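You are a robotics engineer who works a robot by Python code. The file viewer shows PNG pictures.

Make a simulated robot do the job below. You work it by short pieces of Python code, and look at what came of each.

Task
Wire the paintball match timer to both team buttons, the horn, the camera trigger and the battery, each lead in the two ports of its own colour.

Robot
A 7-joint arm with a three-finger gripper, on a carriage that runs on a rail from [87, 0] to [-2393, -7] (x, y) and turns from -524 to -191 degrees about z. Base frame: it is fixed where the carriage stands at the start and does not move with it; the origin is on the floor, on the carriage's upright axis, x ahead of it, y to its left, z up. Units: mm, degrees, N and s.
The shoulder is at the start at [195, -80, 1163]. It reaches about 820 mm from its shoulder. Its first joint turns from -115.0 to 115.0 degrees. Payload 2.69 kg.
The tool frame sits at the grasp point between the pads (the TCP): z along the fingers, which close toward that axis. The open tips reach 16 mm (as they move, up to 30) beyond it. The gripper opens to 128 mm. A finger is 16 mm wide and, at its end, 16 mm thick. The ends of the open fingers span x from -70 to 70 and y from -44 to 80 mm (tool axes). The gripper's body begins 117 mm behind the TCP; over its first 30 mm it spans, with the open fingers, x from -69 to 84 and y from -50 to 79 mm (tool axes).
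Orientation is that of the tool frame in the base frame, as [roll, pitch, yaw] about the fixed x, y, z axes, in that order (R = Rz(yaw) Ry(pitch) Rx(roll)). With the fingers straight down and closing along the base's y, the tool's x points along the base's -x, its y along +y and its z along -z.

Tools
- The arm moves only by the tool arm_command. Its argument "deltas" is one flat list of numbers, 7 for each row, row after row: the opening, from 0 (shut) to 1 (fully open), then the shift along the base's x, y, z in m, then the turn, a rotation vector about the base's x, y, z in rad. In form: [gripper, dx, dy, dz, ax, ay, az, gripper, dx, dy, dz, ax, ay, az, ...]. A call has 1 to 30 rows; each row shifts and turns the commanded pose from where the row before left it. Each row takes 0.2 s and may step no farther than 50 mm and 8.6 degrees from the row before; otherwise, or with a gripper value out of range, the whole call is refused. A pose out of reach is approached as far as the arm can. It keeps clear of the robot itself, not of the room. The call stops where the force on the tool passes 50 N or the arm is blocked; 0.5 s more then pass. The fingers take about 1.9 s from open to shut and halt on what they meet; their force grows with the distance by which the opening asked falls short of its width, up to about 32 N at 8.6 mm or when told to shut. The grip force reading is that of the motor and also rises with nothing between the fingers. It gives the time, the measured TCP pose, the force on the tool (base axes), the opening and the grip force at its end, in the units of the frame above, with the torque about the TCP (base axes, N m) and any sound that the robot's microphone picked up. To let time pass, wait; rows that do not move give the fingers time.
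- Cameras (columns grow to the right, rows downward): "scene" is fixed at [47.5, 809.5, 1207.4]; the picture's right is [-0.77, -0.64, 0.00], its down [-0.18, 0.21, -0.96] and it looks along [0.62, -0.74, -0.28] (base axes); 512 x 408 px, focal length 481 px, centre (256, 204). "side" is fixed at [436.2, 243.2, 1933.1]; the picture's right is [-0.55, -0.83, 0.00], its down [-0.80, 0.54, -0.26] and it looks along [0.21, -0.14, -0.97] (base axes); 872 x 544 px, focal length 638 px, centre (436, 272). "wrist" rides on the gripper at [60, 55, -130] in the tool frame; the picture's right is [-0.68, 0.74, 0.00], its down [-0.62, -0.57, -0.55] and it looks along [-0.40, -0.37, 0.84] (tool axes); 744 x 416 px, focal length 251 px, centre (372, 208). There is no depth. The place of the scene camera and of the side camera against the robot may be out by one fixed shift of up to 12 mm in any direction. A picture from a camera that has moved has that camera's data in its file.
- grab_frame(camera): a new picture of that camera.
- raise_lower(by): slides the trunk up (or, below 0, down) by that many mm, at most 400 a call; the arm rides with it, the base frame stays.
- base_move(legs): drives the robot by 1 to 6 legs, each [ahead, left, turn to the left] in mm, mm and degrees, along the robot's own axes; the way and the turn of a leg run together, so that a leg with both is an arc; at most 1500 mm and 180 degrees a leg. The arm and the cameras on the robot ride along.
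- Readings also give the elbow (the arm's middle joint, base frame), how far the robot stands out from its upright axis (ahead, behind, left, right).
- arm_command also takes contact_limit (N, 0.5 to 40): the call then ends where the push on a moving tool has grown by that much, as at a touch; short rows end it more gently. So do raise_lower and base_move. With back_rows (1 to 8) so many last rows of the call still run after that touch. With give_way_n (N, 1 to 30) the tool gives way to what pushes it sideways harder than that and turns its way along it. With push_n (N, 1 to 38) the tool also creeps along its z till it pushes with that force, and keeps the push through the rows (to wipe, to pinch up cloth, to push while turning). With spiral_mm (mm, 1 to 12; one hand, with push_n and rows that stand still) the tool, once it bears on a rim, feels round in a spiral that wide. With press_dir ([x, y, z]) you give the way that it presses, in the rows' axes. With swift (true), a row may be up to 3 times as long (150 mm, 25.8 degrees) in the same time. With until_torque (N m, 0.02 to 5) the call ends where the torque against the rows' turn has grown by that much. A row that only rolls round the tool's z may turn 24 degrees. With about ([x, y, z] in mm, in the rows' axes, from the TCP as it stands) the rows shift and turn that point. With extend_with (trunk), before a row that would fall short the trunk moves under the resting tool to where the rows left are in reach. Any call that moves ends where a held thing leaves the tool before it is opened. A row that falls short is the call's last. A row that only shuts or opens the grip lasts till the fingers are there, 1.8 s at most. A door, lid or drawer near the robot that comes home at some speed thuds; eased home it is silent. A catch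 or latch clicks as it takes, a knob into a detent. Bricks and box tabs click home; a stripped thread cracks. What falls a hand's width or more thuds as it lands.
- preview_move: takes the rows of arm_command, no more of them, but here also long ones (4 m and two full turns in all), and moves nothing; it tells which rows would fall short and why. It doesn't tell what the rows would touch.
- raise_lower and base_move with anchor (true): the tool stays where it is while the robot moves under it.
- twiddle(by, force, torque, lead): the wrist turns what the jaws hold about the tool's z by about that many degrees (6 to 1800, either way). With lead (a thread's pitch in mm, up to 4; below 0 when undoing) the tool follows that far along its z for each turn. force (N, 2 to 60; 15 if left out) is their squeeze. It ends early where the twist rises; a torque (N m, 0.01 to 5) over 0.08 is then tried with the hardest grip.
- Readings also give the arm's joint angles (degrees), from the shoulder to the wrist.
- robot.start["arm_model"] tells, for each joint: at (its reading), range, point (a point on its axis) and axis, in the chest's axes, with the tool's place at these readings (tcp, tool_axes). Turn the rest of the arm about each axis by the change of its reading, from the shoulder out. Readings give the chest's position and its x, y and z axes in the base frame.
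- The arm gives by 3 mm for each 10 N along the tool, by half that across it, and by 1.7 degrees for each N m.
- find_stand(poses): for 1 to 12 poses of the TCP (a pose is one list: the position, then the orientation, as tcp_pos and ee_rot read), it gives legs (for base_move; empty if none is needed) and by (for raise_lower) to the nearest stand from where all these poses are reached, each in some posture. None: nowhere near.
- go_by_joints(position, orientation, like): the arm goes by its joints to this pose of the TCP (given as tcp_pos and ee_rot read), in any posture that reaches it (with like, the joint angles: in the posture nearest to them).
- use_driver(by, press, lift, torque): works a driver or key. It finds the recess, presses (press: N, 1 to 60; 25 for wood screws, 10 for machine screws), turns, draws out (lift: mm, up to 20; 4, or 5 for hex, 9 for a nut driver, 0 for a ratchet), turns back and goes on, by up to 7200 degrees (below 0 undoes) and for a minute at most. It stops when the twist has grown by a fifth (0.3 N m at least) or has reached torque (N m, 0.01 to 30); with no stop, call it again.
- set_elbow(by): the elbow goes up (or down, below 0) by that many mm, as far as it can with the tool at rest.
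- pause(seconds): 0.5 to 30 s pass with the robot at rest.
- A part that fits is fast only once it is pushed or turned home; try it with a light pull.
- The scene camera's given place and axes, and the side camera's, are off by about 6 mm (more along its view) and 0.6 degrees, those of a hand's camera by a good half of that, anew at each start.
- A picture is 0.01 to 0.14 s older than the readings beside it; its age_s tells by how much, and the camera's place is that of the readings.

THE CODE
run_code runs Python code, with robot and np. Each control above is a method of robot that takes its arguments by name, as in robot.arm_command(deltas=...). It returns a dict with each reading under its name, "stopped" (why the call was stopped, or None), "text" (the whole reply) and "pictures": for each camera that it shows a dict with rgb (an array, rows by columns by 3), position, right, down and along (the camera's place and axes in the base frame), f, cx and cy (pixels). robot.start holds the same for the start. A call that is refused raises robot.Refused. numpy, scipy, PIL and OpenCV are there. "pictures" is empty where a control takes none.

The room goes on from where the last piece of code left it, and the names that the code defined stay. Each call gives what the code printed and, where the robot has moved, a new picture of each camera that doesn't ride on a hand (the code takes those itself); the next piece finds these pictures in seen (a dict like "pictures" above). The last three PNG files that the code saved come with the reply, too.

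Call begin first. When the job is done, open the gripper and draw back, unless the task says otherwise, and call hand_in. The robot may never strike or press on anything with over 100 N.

Request:
begin()

```text
The code runs in /workdir/runs/start0.
time_s: 0.0
tcp_pos: [369.3, -215.6, 1171.4]
ee_rot: [180.0, 0.1, -180.0]
ft_force: [-0.6, -0.4, -0.1]
ft_torque: [-0.04, -0.03, 0.02]
gripper_width: 127.9
grip_force: 0.0
joint angles: [30.7, 7.0, -9.8, 113.4, -27.0, 91.1, -64.7]
elbow: [183.6, -71.6, 1470.1]
trunk travel left (down, up): [-800.0, 190.0]
robot x, y, heading: [3.9, 0.8, -0.1]
stands out: [450.0, 2604.0, 220.0, 269.0]
chest position: [-0.4, 0.3, 1183.6]
chest axes: [[1.0, 0.0, 0.0], [0.0, 1.0, 0.0], [0.0, 0.0, 1.0]]
at 0 s; pictures: scene, side
```

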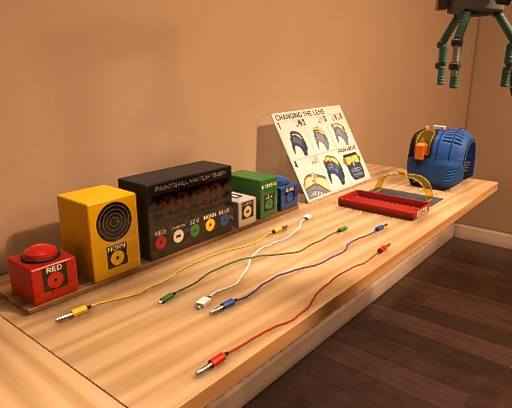

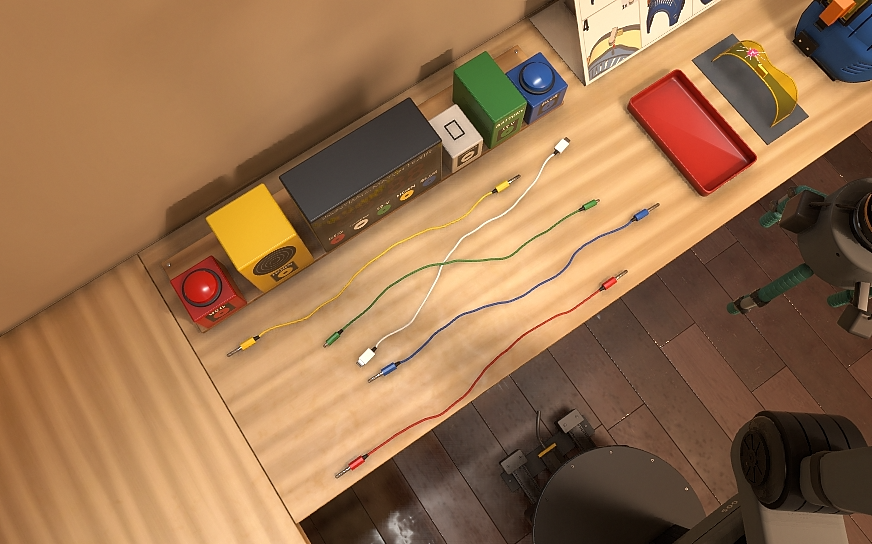

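```python
import json
from PIL import Image
for k,v in robot.start.items():
    if k!='pictures': print(k, v)
for k,p in robot.start['pictures'].items():
    print(k,{a:b for a,b in p.items() if a!='rgb'})
r=robot.grab_frame(camera='wrist')
print(r.keys())
p=r['pictures']['wrist']
print({a:b for a,b in p.items() if a!='rgb'})
Image.fromarray(p['rgb']).save('w.png')
Image.fromarray(robot.start['pictures']['scene']['rgb']).resize((1536,1224),Image.LANCZOS).save('s.png')
Image.fromarray(robot.start['pictures']['side']['rgb']).resize((1744,1088),Image.LANCZOS).save('s2.png')
```

```text
stopped None
text time_s: 0.0
tcp_pos: [369.3, -215.6, 1171.4]
ee_rot: [180.0, 0.1, -180.0]
ft_force: [-0.6, -0.4, -0.1]
ft_torque: [-0.04, -0.03, 0.02]
gripper_width: 127.9
grip_force: 0.0
joint angles: [30.7, 7.0, -9.8, 113.4, -27.0, 91.1, -64.7]
elbow: [183.6, -71.6, 1470.1]
trunk travel left (down, up): [-800.0, 190.0]
robot x, y, heading: [3.9, 0.8, -0.1]
stands out: [450.0, 2604.0, 220.0, 269.0]
chest position: [-0.4, 0.3, 1183.6]
chest axes: [[1.0, 0.0, 0.0], [0.0, 1.0, 0.0], [0.0, 0.0, 1.0]]
time_s 0.0
tcp_pos [369.3, -215.6, 1171.4]
ee_rot [180.0, 0.1, -180.0]
ft_force [-0.6, -0.4, -0.1]
ft_torque [-0.04, -0.03, 0.02]
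gripper_width 127.9
grip_force 0.0
joint angles [30.7, 7.0, -9.8, 113.4, -27.0, 91.1, -64.7]
elbow [183.6, -71.6, 1470.1]
trunk travel left (down, up) [-800.0, 190.0]
robot x, y, heading [3.9, 0.8, -0.1]
stands out [450.0, 2604.0, 220.0, 269.0]
chest position [-0.4, 0.3, 1183.6]
chest axes [[1.0, 0.0, 0.0], [0.0, 1.0, 0.0], [0.0, 0.0, 1.0]]
arm_model {'at': [30.69, 7.01, -9.82, 113.42, -27.04, 91.15, -64.73], 'range': [[-112.0, 112.0], [-135.0, 135.0], [-18.0, 155.0], [2.0, 147.0], [-164.0, 164.0], [-164.0, 164.0], [-172.0, 172.0]], 'point': [[60.0, 0.0, -100.0], [195.0, -80.1, -20.0], [195.0, -80.1, 0.0], [183.6, -71.3, 289.0], [247.5, -120.7, 305.6], [369.4, -215.0, 268.3], [369.4, -215.0, 198.3]], 'axis': [[0.0, 0.0, -1.0], [0.0, 0.0, -1.0], [0.6116, 0.7912, 0.0], [0.6116, 0.7912, 0.0], [0.769, -0.5944, -0.2351], [0.7831, 0.3695, -0.5002], [0.0, 0.0, -1.0]], 'slides': [False, False, False, False, False, False, False], 'tcp': [369.4, -215.0, -11.7], 'tool_axes': [[-1.0, 0.0001, 0.0], [0.0001, 1.0, 0.0], [0.0, 0.0, -1.0]]}
scene {'position': array([  47.5,  809.5, 1207.4]), 'right': array([-0.7669, -0.6417,  0.    ]), 'down': array([-0.1782,  0.213 , -0.9607]), 'along': array([ 0.6165, -0.7368, -0.2777]), 'f': 480.9, 'cx': 256.0, 'cy': 204.0, 'age_s': 0.037}
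wrist {'position': array([ 310.2, -160.2, 1301.2]), 'right': array([ 0.6757,  0.7372, -0.001 ]), 'down': array([ 0.6165, -0.5643,  0.549 ]), 'along': array([ 0.4042, -0.3716, -0.8358]), 'f': 251.2, 'cx': 372.0, 'cy': 208.0, 'age_s': 0.031}
side {'position': array([ 436.2,  243.2, 1933.1]), 'right': array([-0.5537, -0.8327,  0.    ]), 'down': array([-0.8045,  0.535 , -0.2581]), 'along': array([ 0.2149, -0.1429, -0.9661]), 'f': 637.6, 'cx': 436.0, 'cy': 272.0, 'age_s': 0.046}
dict_keys(['stopped', 'text', 'taken', 'pictures'])
{'position': array([ 310.2, -160.2, 1301.2]), 'right': array([ 0.6757,  0.7372, -0.001 ]), 'down': array([ 0.6165, -0.5643,  0.549 ]), 'along': array([ 0.4042, -0.3716, -0.8358]), 'f': 251.2, 'cx': 372.0, 'cy': 208.0, 'age_s': 0.031}
at 0 s; pictures: w.png, s.png, s2.png
```

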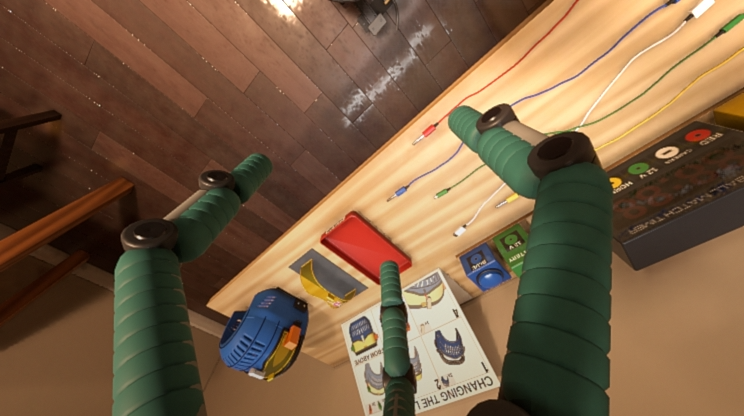

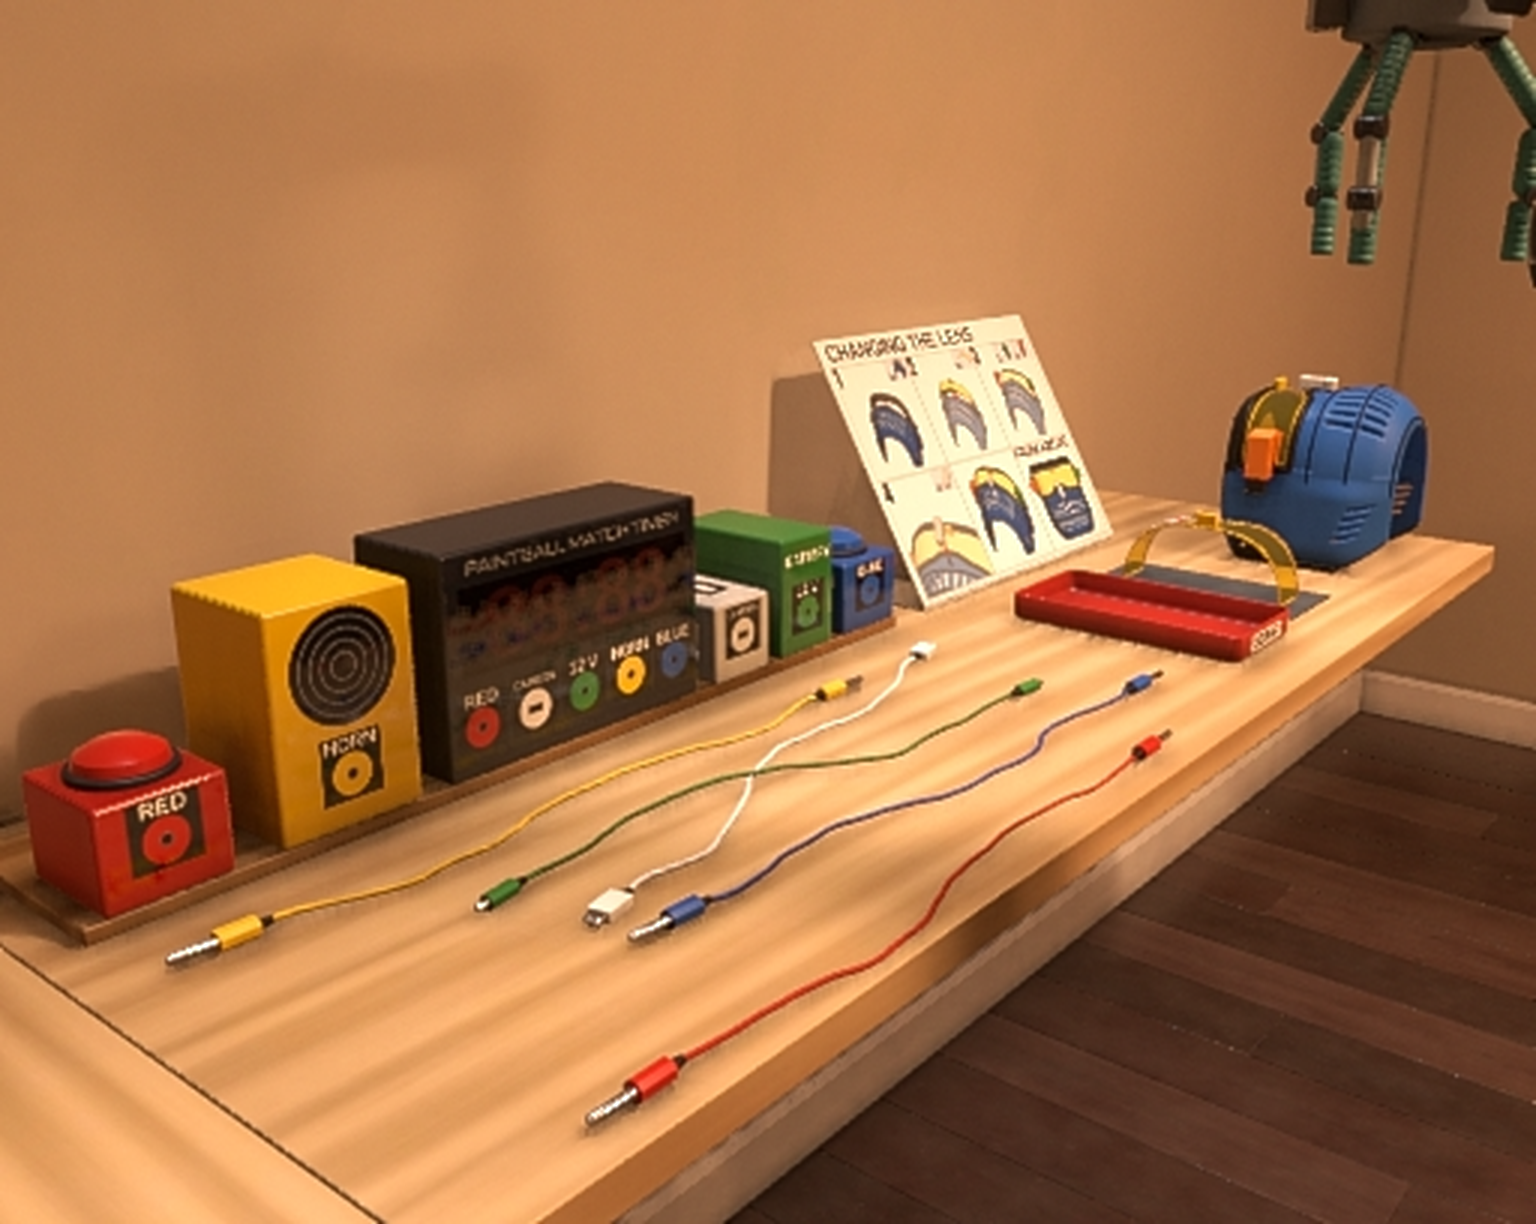

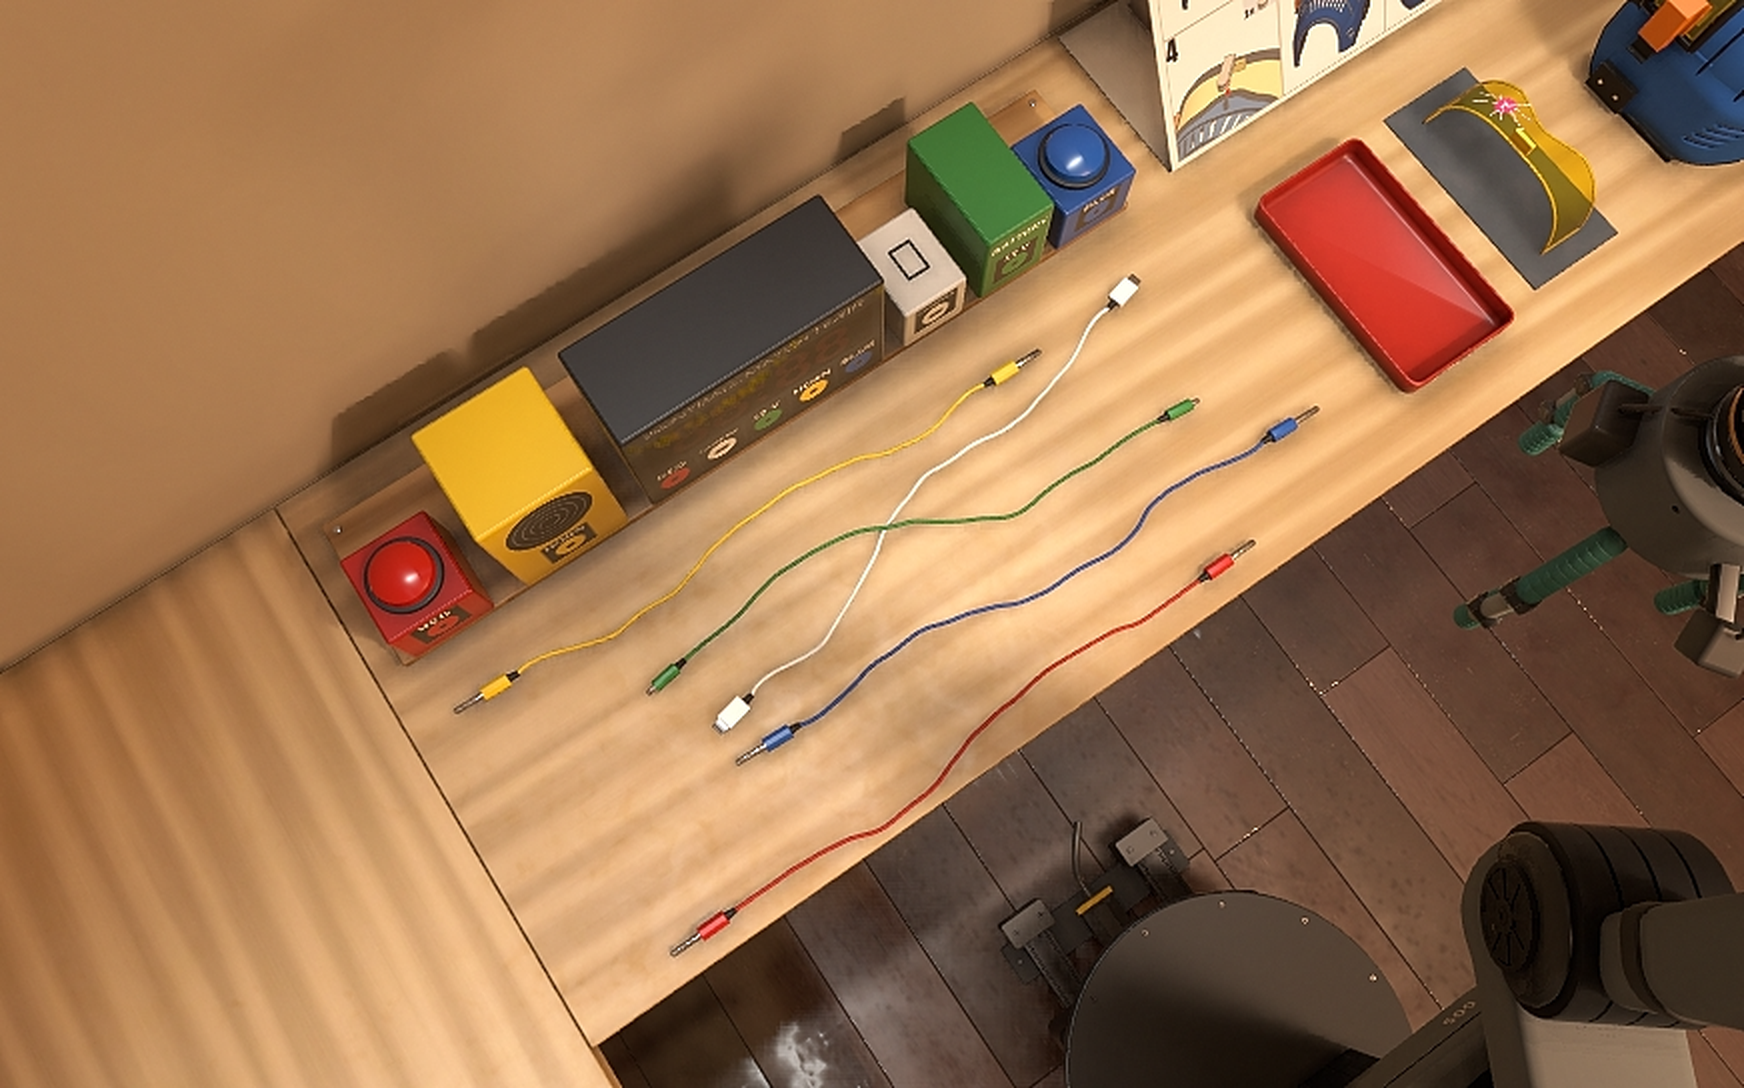

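```python
from scipy.spatial.transform import Rotation as Rot
import cv2
np.set_printoptions(precision=2,suppress=True,linewidth=160)
def ray(p,u,v):
    d=p['along']+p['right']*(u-p['cx'])/p['f']+p['down']*(v-p['cy'])/p['f']
    return np.array(p['position'],float),d/np.linalg.norm(d)
def tri(obs):
    A=np.zeros((3,3));b=np.zeros(3)
    for p,u,v in obs:
        o,d=ray(p,u,v);M=np.eye(3)-np.outer(d,d);A+=M;b+=M@o
    X=np.linalg.solve(A,b)
    res=[np.linalg.norm(np.cross(X-ray(p,u,v)[0],ray(p,u,v)[1])) for p,u,v in obs]
    return X,np.array(res)
def proj(p,X):
    d=np.array(X,float)-p['position']
    z=d@p['along']
    return np.array([p['cx']+p['f']*(d@p['right'])/z,p['cy']+p['f']*(d@p['down'])/z])
def onplane(p,u,v,n,c):
    o,d=ray(p,u,v);n=np.array(n,float)
    t=(c-n@o)/(n@d);return o+t*d
S0=robot.start['pictures']['scene'];D0=robot.start['pictures']['side']
pts={'redL':((652,1077),(715,925)),'redR':((1146,748),(1217,567)),'bluL':((685,910),(778,738)),'bluR':((1139,684),(1281,429)),
'whL':((609,906),(732,713)),'whR':((923,651),(1124,292)),'grL':((503,890),(665,677)),'grR':((1027,688),(1180,409)),
'yeL':((237,932),(496,687)),'yeR':((832,689),(1004,372)),
'pRED':((167,839),(441,626)),'pHORN':((352,775),(569,544)),'tRED':((482,727),(674,476)),'tCAM':((536,708),(722,447)),'t12':((584,691),(767,419)),'tHORN':((631,675),(813,391)),'tBLUE':((674,659),(857,363)),
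'pCAM':((743,636),(935,311)),'pBAT':((809,611),(1016,262)),'pBLUE':((871,590),(1099,211)),
'timer_top_fl':((441,559),(622,443)),'timer_top_fr':((692,497),(884,280)),'timer_top_bl':((355,536),(559,355))}
for k,(a,b) in pts.items():
    X,r=tri([(S0,a[0]/3,a[1]/3),(D0,b[0]/2,b[1]/2)])
    print(k,X,r)
```

```text
redL [483.75 374.49 793.62] [1.21 1.21]
redR [ 494.04 -177.51  796.13] [1.6 1.6]
bluL [586.79 242.88 795.96] [0.27 0.27]
bluR [ 566.11 -310.11  797.51] [2.77 2.77]
whL [628.71 265.23 793.49] [0.14 0.14]
whR [ 763.44 -270.36  797.22] [1.24 1.24]
grL [688.45 297.83 797.42] [0.49 0.49]
grR [ 636.51 -242.73  796.18] [1.33 1.33]
yeL [765.64 429.64 796.67] [0.88 0.88]
yeR [ 758.93 -124.28  799.62] [1.4 1.4]
pRED [826.01 435.66 839.66] [0.03 0.03]
pHORN [828.7  305.38 838.38] [0.13 0.13]
tRED [830.66 194.61 839.74] [0.3 0.3]
tCAM [829.93 144.11 840.37] [0.3 0.3]
t12 [829.87  95.72 840.82] [0.43 0.43]
tHORN [829.24  45.91 841.09] [0.7 0.7]
tBLUE [829.11  -2.85 842.38] [1.16 1.16]
pCAM [832.85 -92.9  840.14] [1.56 1.56]
pBAT [ 831.3  -183.59  842.88] [1.25 1.25]
pBLUE [ 831.49 -280.24  842.45] [1.02 1.02]
timer_top_fl [830.77 220.67 969.17] [0.1 0.1]
timer_top_fr [832.2  -32.17 972.28] [0.12 0.12]
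timer_top_bl [923.12 224.86 972.14] [0.14 0.14]
at 0 s; pictures: none, as the robot has not moved
```

```python
ST={'r':robot.start,'g':1.0}
def Rm(e): return Rot.from_euler('xyz',e,degrees=True).as_matrix()
def eul(R): return Rot.from_matrix(R).as_euler('xyz',degrees=True)
def pose():
    r=ST['r'];return np.array(r['tcp_pos'],float),Rm(r['ee_rot'])
def show(r):
    print('t',r['time_s'],'pos',r['tcp_pos'],'rot',r['ee_rot'],'F',r['ft_force'],'T',r['ft_torque'],'w',r['gripper_width'],'gf',r['grip_force'],'stop',r['stopped'])
    keys=('time_s','tcp_pos','ee_rot','ft_force','ft_torque','gripper_width','grip_force','joint angles','elbow','trunk travel','robot x','stands out','chest ')
    for l in r['text'].split('\n'):
        if not l.startswith(keys): print('   >',l)
def cmd(rows,quiet=False,**kw):
    r=robot.arm_command(deltas=[float(x) for x in np.array(rows).ravel()],**kw)
    ST['r']=r;ST['g']=float(np.array(rows).reshape(-1,7)[-1,0])
    if not quiet or r['stopped']: show(r)
    return r
def mkrows(p0,R0,p1,R1,g,step=40,astep=7):
    d=np.array(p1,float)-p0;rv=Rot.from_matrix(R1@R0.T).as_rotvec()
    n=int(max(1,np.ceil(np.linalg.norm(d)/step),np.ceil(np.degrees(np.linalg.norm(rv))/astep)))
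    return [[g,*(d/n/1000),*(rv/n)] for i in range(n)]
def goto(p1=None,R1=None,g=None,step=40,astep=7,quiet=False,**kw):
    p0,R0=pose()
    if p1 is None:p1=p0
    if R1 is None:R1=R0
    if g is None:g=ST['g']
    rows=mkrows(p0,R0,p1,R1,g,step,astep)
    for i in range(0,len(rows),30):
        r=cmd(rows[i:i+30],quiet=True,**kw)
        if r['stopped']:return r
    if not quiet: show(r)
    return r
def grip(g,n=1,quiet=False):
    return cmd([[g,0,0,0,0,0,0]]*n,quiet=quiet)
def cam(c):
    return robot.grab_frame(camera=c)['pictures'][c]
def save(p,name,box=None,s=2):
    im=Image.fromarray(p['rgb'] if isinstance(p,dict) else p)
    if box is not None: im=im.crop(tuple(int(b) for b in box))
    im=im.resize((int(im.width*s),int(im.height*s)),Image.BICUBIC);im.save(name);return im
Rdown=np.diag([-1.,1,-1])
def Rz(a):return Rot.from_euler('z',a,degrees=True).as_matrix()
def Ry(a):return Rot.from_euler('y',a,degrees=True).as_matrix()
def Rx(a):return Rot.from_euler('x',a,degrees=True).as_matrix()
p0,R0=pose()
rows=mkrows(p0,R0,[330,470,1050],Rdown,1.0)
print(robot.preview_move(deltas=list(np.array(rows).ravel()))['text'])
print(proj(S0,[330,470,1050]))
```

```text
every row is in reach
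[257.24 233.35]
at 0 s; pictures: scene, side
```

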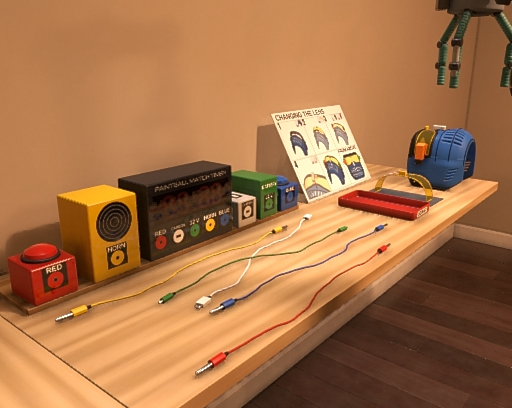

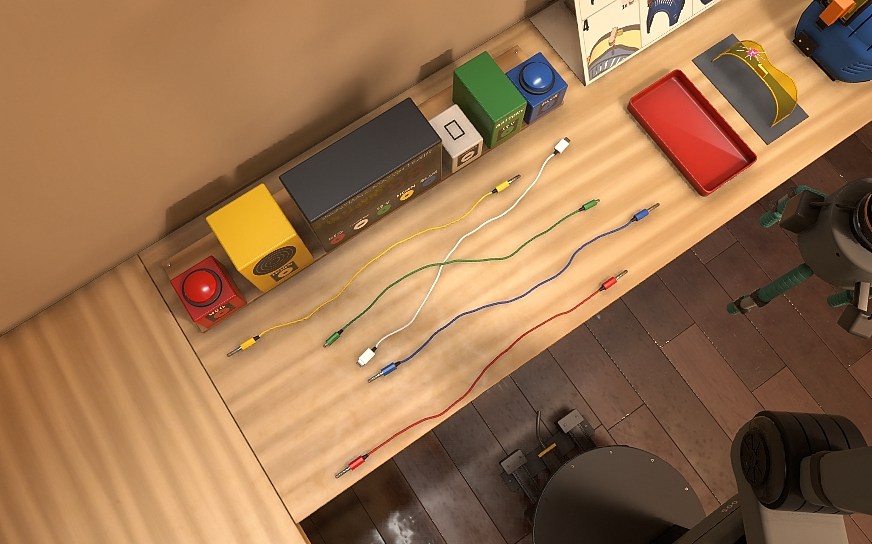

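```python
goto([400,100,1171],Rdown)
goto([290,520,1090],Rdown)
print(ST['r']['text'])
p=cam('scene');save(p,'a.png',s=2)
p=cam('wrist');save(p,'b.png',s=2)
```

```text
t 2.4 pos [396.9, 98.2, 1173.9] rot [-179.9, 0.1, -180.0] F [0.7, -0.1, -0.1] T [-0.01, 0.0, -0.03] w 127.9 gf 0.0 stop None
   > joints allow a turn about the tool's z of: [210.0, -170.0]
t 5.3 pos [293.6, 521.9, 1088.7] rot [-179.9, 0.1, -180.0] F [0.5, -0.4, -0.1] T [0.05, 0.03, 0.01] w 127.9 gf 0.0 stop None
   > joints allow a turn about the tool's z of: [150.0, -220.0]
time_s: 5.3
tcp_pos: [293.6, 521.9, 1088.7]
ee_rot: [-179.9, 0.1, -180.0]
ft_force: [0.5, -0.4, -0.1]
ft_torque: [0.05, 0.03, 0.01]
gripper_width: 127.9
grip_force: 0.0
joint angles: [-71.6, 7.9, 32.7, 74.9, -25.1, 86.1, 38.7]
elbow: [191.5, 315.9, 1409.5]
joints allow a turn about the tool's z of: [150.0, -220.0]
trunk travel left (down, up): [-800.0, 190.0]
robot x, y, heading: [3.9, 0.8, -0.1]
stands out: [374.0, 2604.0, 611.0, 218.0]
chest position: [-0.1, -1.4, 1183.1]
chest axes: [[1.0, 0.0, 0.0001], [0.0, 1.0, 0.0007], [-0.0001, -0.0007, 1.0]]
at 5 s; pictures: scene, side, a.png, b.png
```

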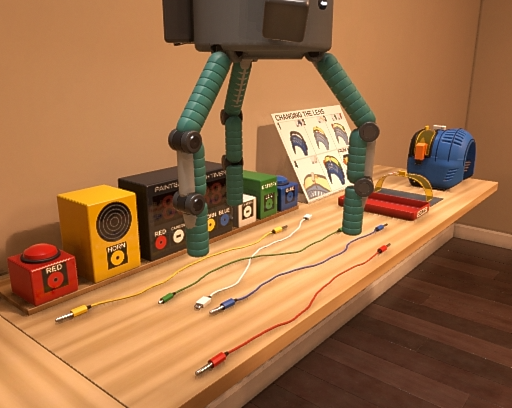

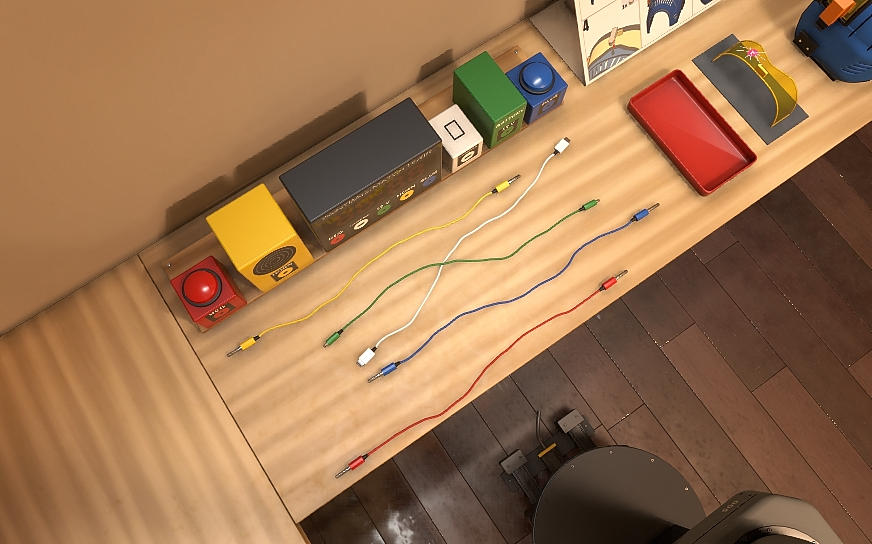

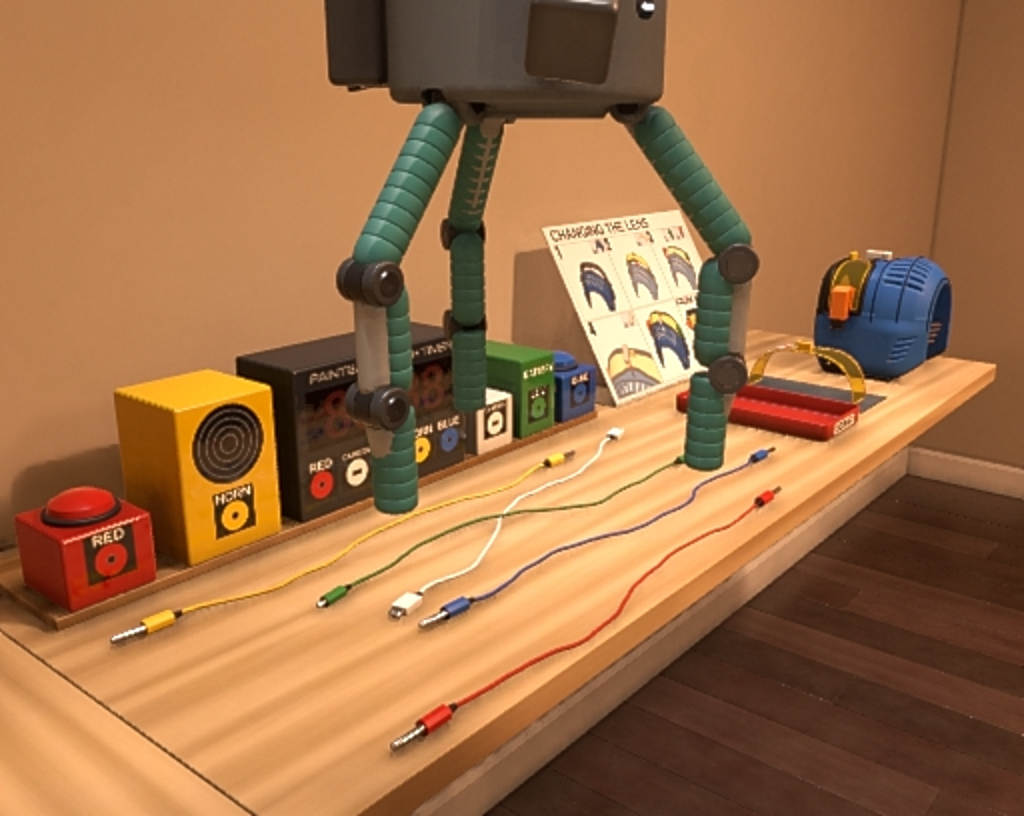

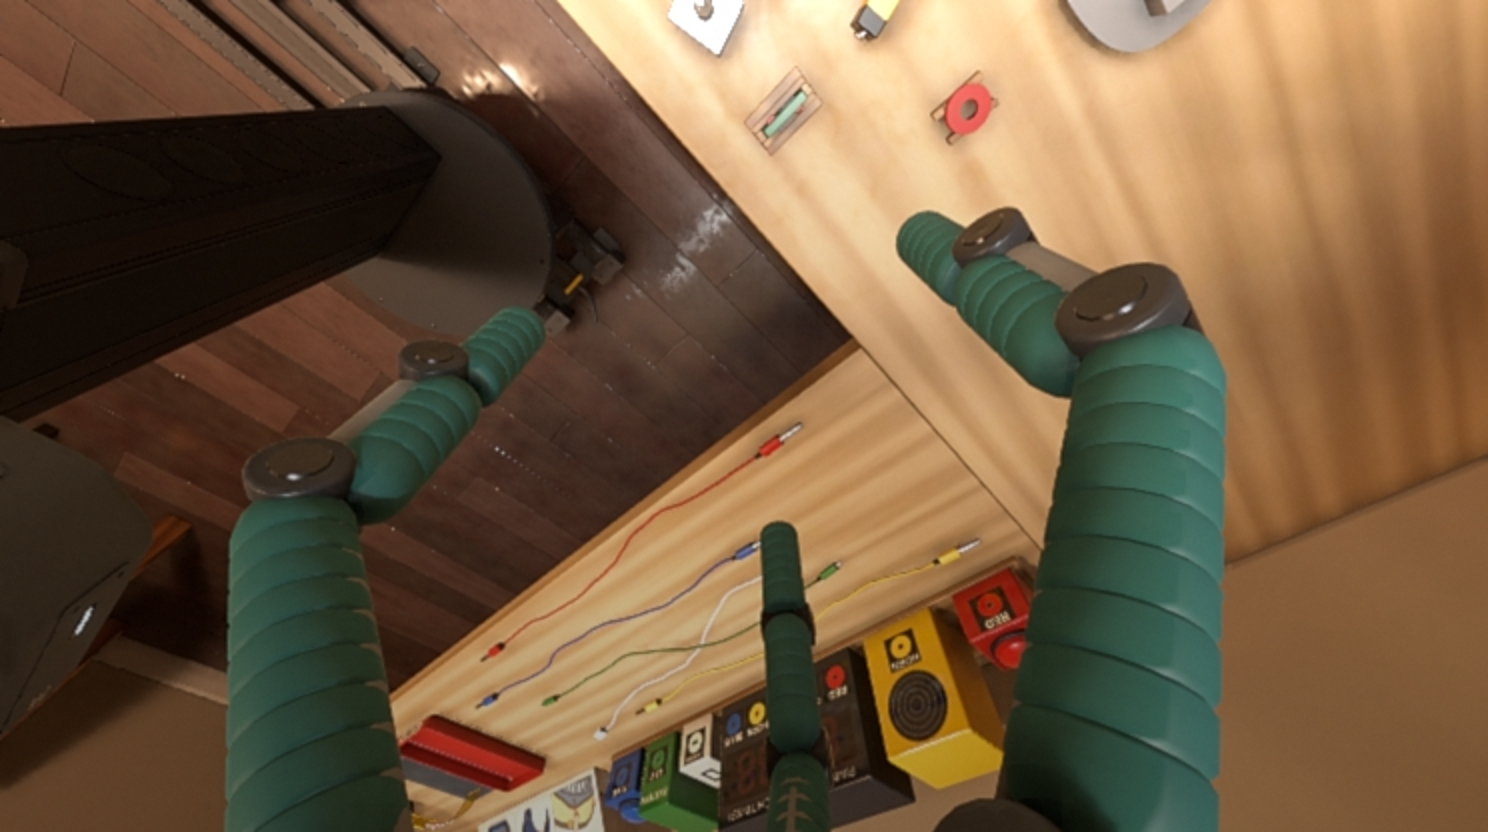

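```python
ims=[];G={}
for g in (0.5,0.25,0.12,0.0):
    grip(g,3)
    G[g]=(cam('scene'),cam('wrist'),dict(ST['r']))
    ims.append(G[g][0]['rgb'][0:300,150:400])
save(np.hstack(ims),'a.png',s=2)
save(np.vstack([np.hstack([G[.5][1]['rgb'],G[.25][1]['rgb']]),np.hstack([G[.12][1]['rgb'],G[0.][1]['rgb']])]),'b.png',s=1.2)
```

```text
t 6.9 pos [294.5, 522.6, 1088.3] rot [179.9, -0.2, -180.0] F [0.6, -0.1, 0.2] T [0.02, -0.02, -0.04] w 63.9 gf 0.1 stop None
   > mean force: [0.1, 0.18, -0.1]
   > joints allow a turn about the tool's z of: [150.0, -220.0]
t 8.1 pos [294.5, 522.6, 1088.3] rot [179.9, -0.2, -180.0] F [0.0, 0.4, 0.3] T [-0.02, 0.03, 0.01] w 31.9 gf 0.1 stop None
   > mean force: [-0.05, -0.1, -0.06]
   > joints allow a turn about the tool's z of: [150.0, -220.0]
t 9.3 pos [294.5, 522.6, 1088.3] rot [179.9, -0.2, -180.0] F [0.5, 0.5, 0.2] T [-0.03, -0.06, -0.01] w 14.7 gf 0.1 stop None
   > mean force: [0.06, 0.06, -0.13]
   > joints allow a turn about the tool's z of: [150.0, -220.0]
t 10.5 pos [294.5, 522.6, 1088.3] rot [179.9, -0.2, -180.0] F [0.4, -0.3, 0.3] T [0.01, 0.01, 0.0] w 2.5 gf 32.2 stop None
   > mean force: [0.18, 0.03, 0.05]
   > joints allow a turn about the tool's z of: [150.0, -220.0]
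at 11 s; pictures: scene, side, a.png, b.png
```

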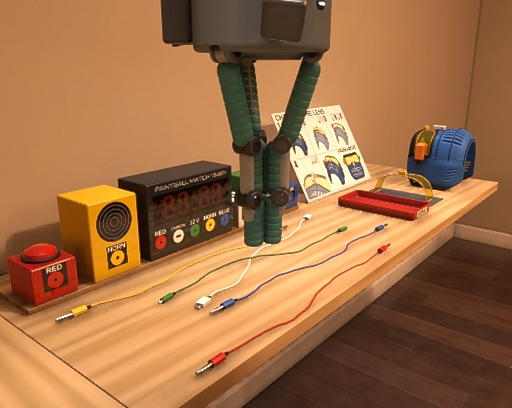

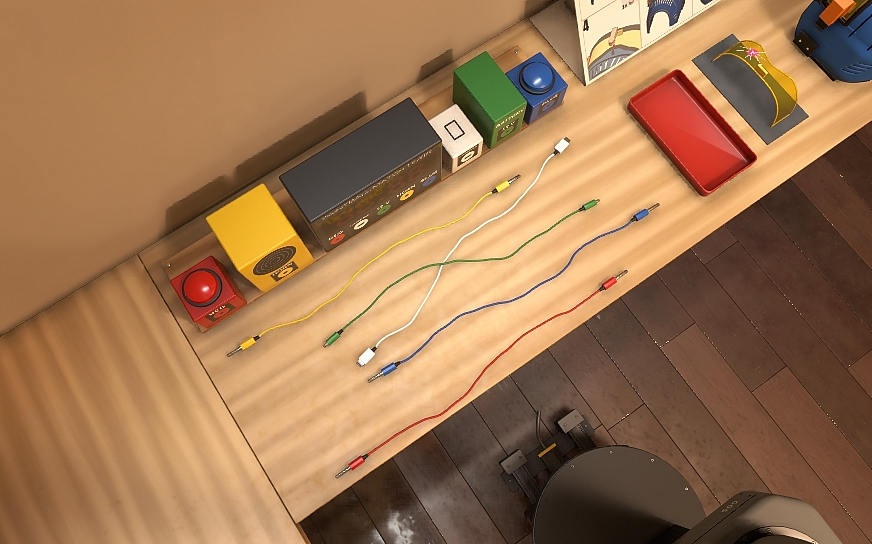

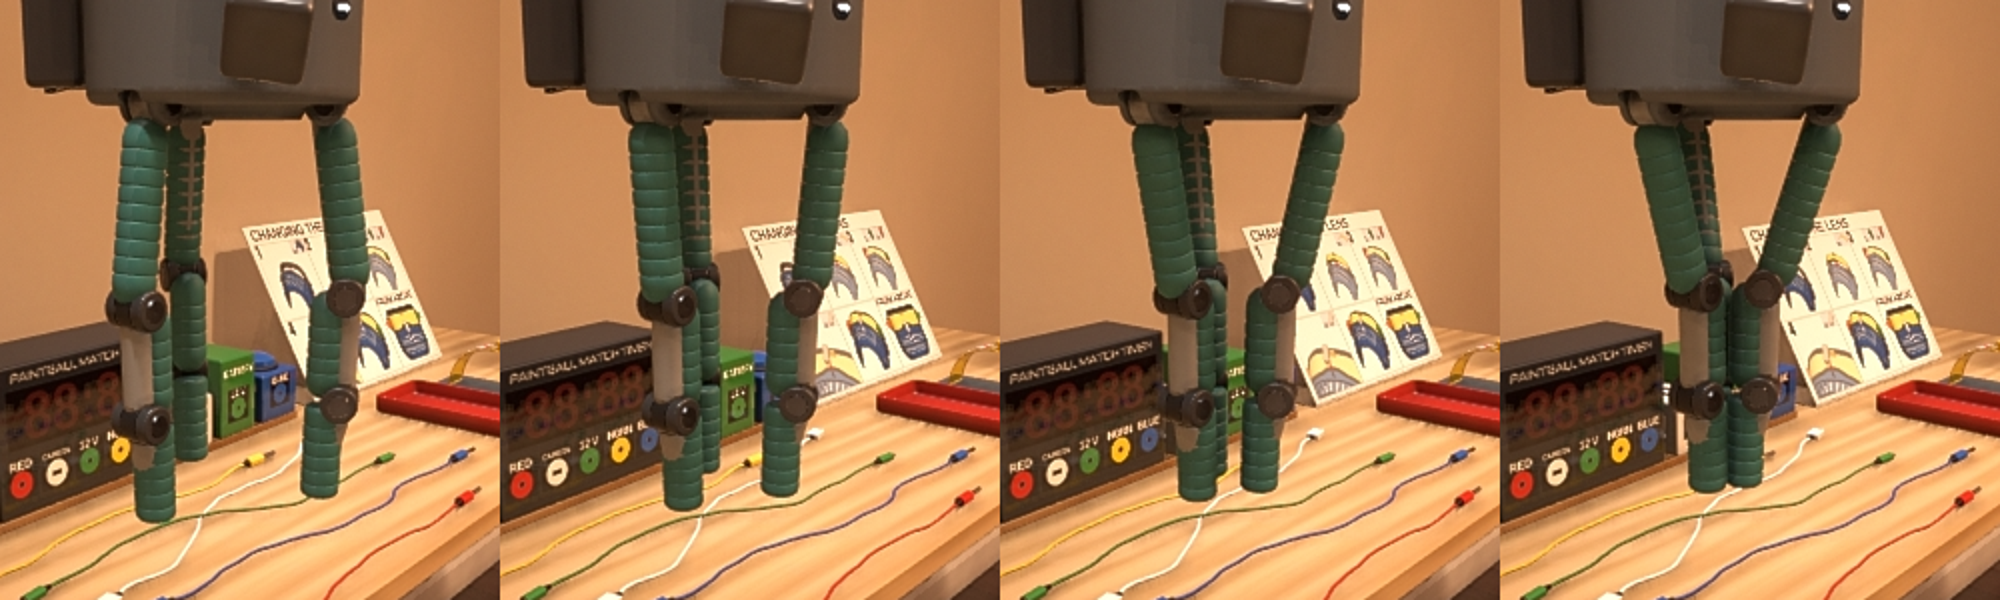

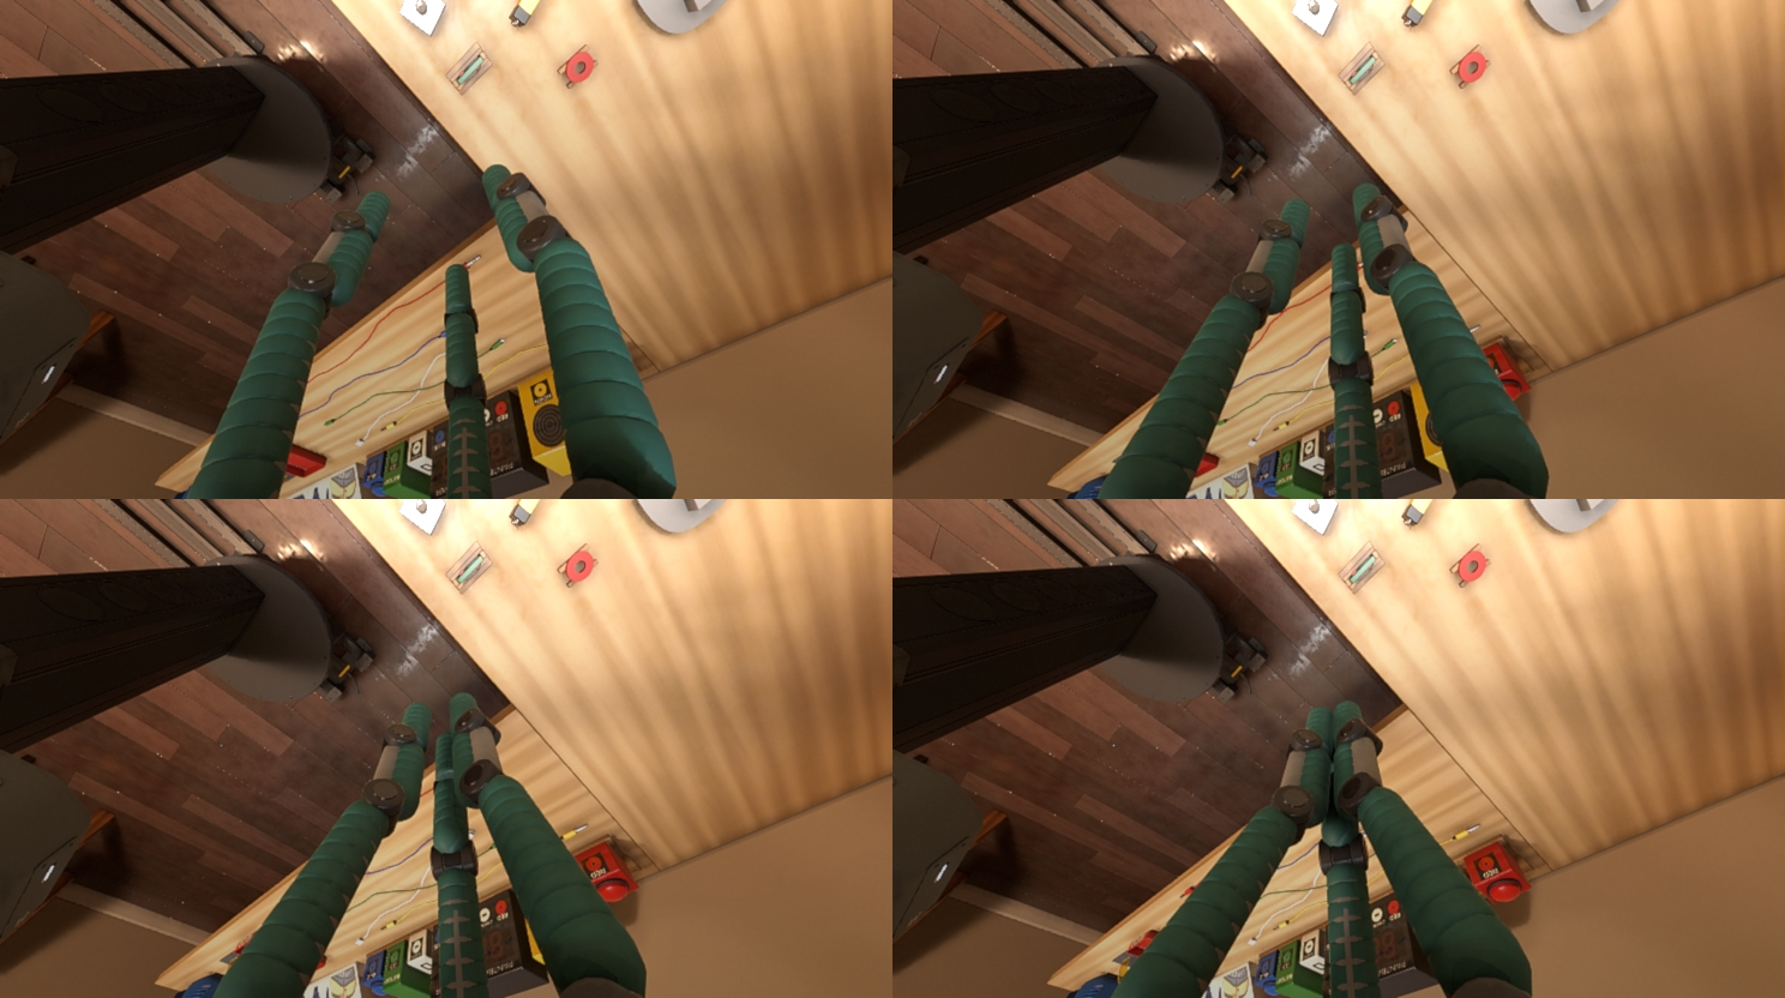

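```python
def goto(p1=None,R1=None,g=None,step=40,astep=7,quiet=False,settle=3,**kw):
    p0,R0=pose()
    if p1 is None:p1=p0
    if R1 is None:R1=R0
    if g is None:g=ST['g']
    rows=mkrows(p0,R0,p1,R1,g,step,astep)+[[g,0,0,0,0,0,0]]*settle
    for i in range(0,len(rows),30):
        r=cmd(rows[i:i+30],quiet=True,**kw)
        if r['stopped']:return r
    if not quiet: show(r)
    return r
def show(r):
    print('t',r['time_s'],'pos',r['tcp_pos'],'rot',r['ee_rot'],'F',r.get('mean force',r['ft_force']),'T',r['ft_torque'],'w',r['gripper_width'],'gf',r['grip_force'],'stop',r['stopped'])
    keys=('time_s','tcp_pos','ee_rot','ft_force','ft_torque','gripper_width','grip_force','joint angles','elbow','trunk travel','robot x','stands out','chest ','mean force','joints allow')
    for l in r['text'].split('\n'):
        if not l.startswith(keys): print('   >',l)
def RD(psi): return Rz(psi)@Rdown
V=[]
def snap():
    p=cam('wrist');p['tp'],p['tR']=pose();p['w']=ST['r']['gripper_width'];V.append(p);return p
def up(p): return p['rgb'][::-1,::-1].copy()
goto([560,350,1050],RD(42.5),g=1.0)
goto([700,330,900])
a=snap()
goto([700,90,900]);b=snap()
goto([700,-170,900]);c=snap()
print(ST['r']['text'])
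save(up(a),'a.png');save(up(b),'b.png');save(up(c),'c.png')
```

```text
t 13.2 pos [557.0, 350.5, 1049.3] rot [180.0, -0.1, -137.6] F [0.37, -0.14, -0.02] T [-0.02, 0.01, 0.0] w 127.9 gf 0.1 stop None
t 14.8 pos [653.1, 333.4, 948.3] rot [180.0, -0.1, -137.6] F [-0.2, -0.9, -0.4] T [0.0, 0.01, 0.01] w 127.9 gf 0.2 stop None
   > out of reach, approached as far as the arm can: row 5 (row 5: the arm is stretched; short by 34.0 mm and 0.0 degrees)
t 17.0 pos [702.2, 89.7, 899.3] rot [179.9, -0.1, -137.7] F [0.39, -0.62, 0.1] T [0.01, 0.02, 0.02] w 127.9 gf 0.0 stop None
t 19.5 pos [699.6, -166.5, 898.5] rot [179.8, -0.1, -137.6] F [0.13, -0.33, -0.14] T [0.0, 0.02, -0.05] w 127.9 gf 0.0 stop None
time_s: 19.5
tcp_pos: [699.6, -166.5, 898.5]
ee_rot: [179.8, -0.1, -137.6]
ft_force: [-0.1, 0.5, 0.1]
mean force: [0.13, -0.33, -0.14]
ft_torque: [0.0, 0.02, -0.05]
gripper_width: 127.9
grip_force: 0.0
joint angles: [-9.3, 30.9, 86.2, 18.2, -26.8, 90.4, -90.7]
elbow: [483.9, -80.1, 1201.5]
joints allow a turn about the tool's z of: [260.0, -90.0]
trunk travel left (down, up): [-826.0, 164.0]
robot x, y, heading: [3.9, 0.8, -0.1]
stands out: [789.0, 2604.0, 220.0, 253.0]
chest position: [-0.2, 0.2, 1219.0]
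chest axes: [[1.0, 0.0, 0.0], [0.0, 1.0, -0.0002], [0.0, 0.0002, 1.0]]
at 19 s; pictures: scene, side, a.png, b.png, c.png
```

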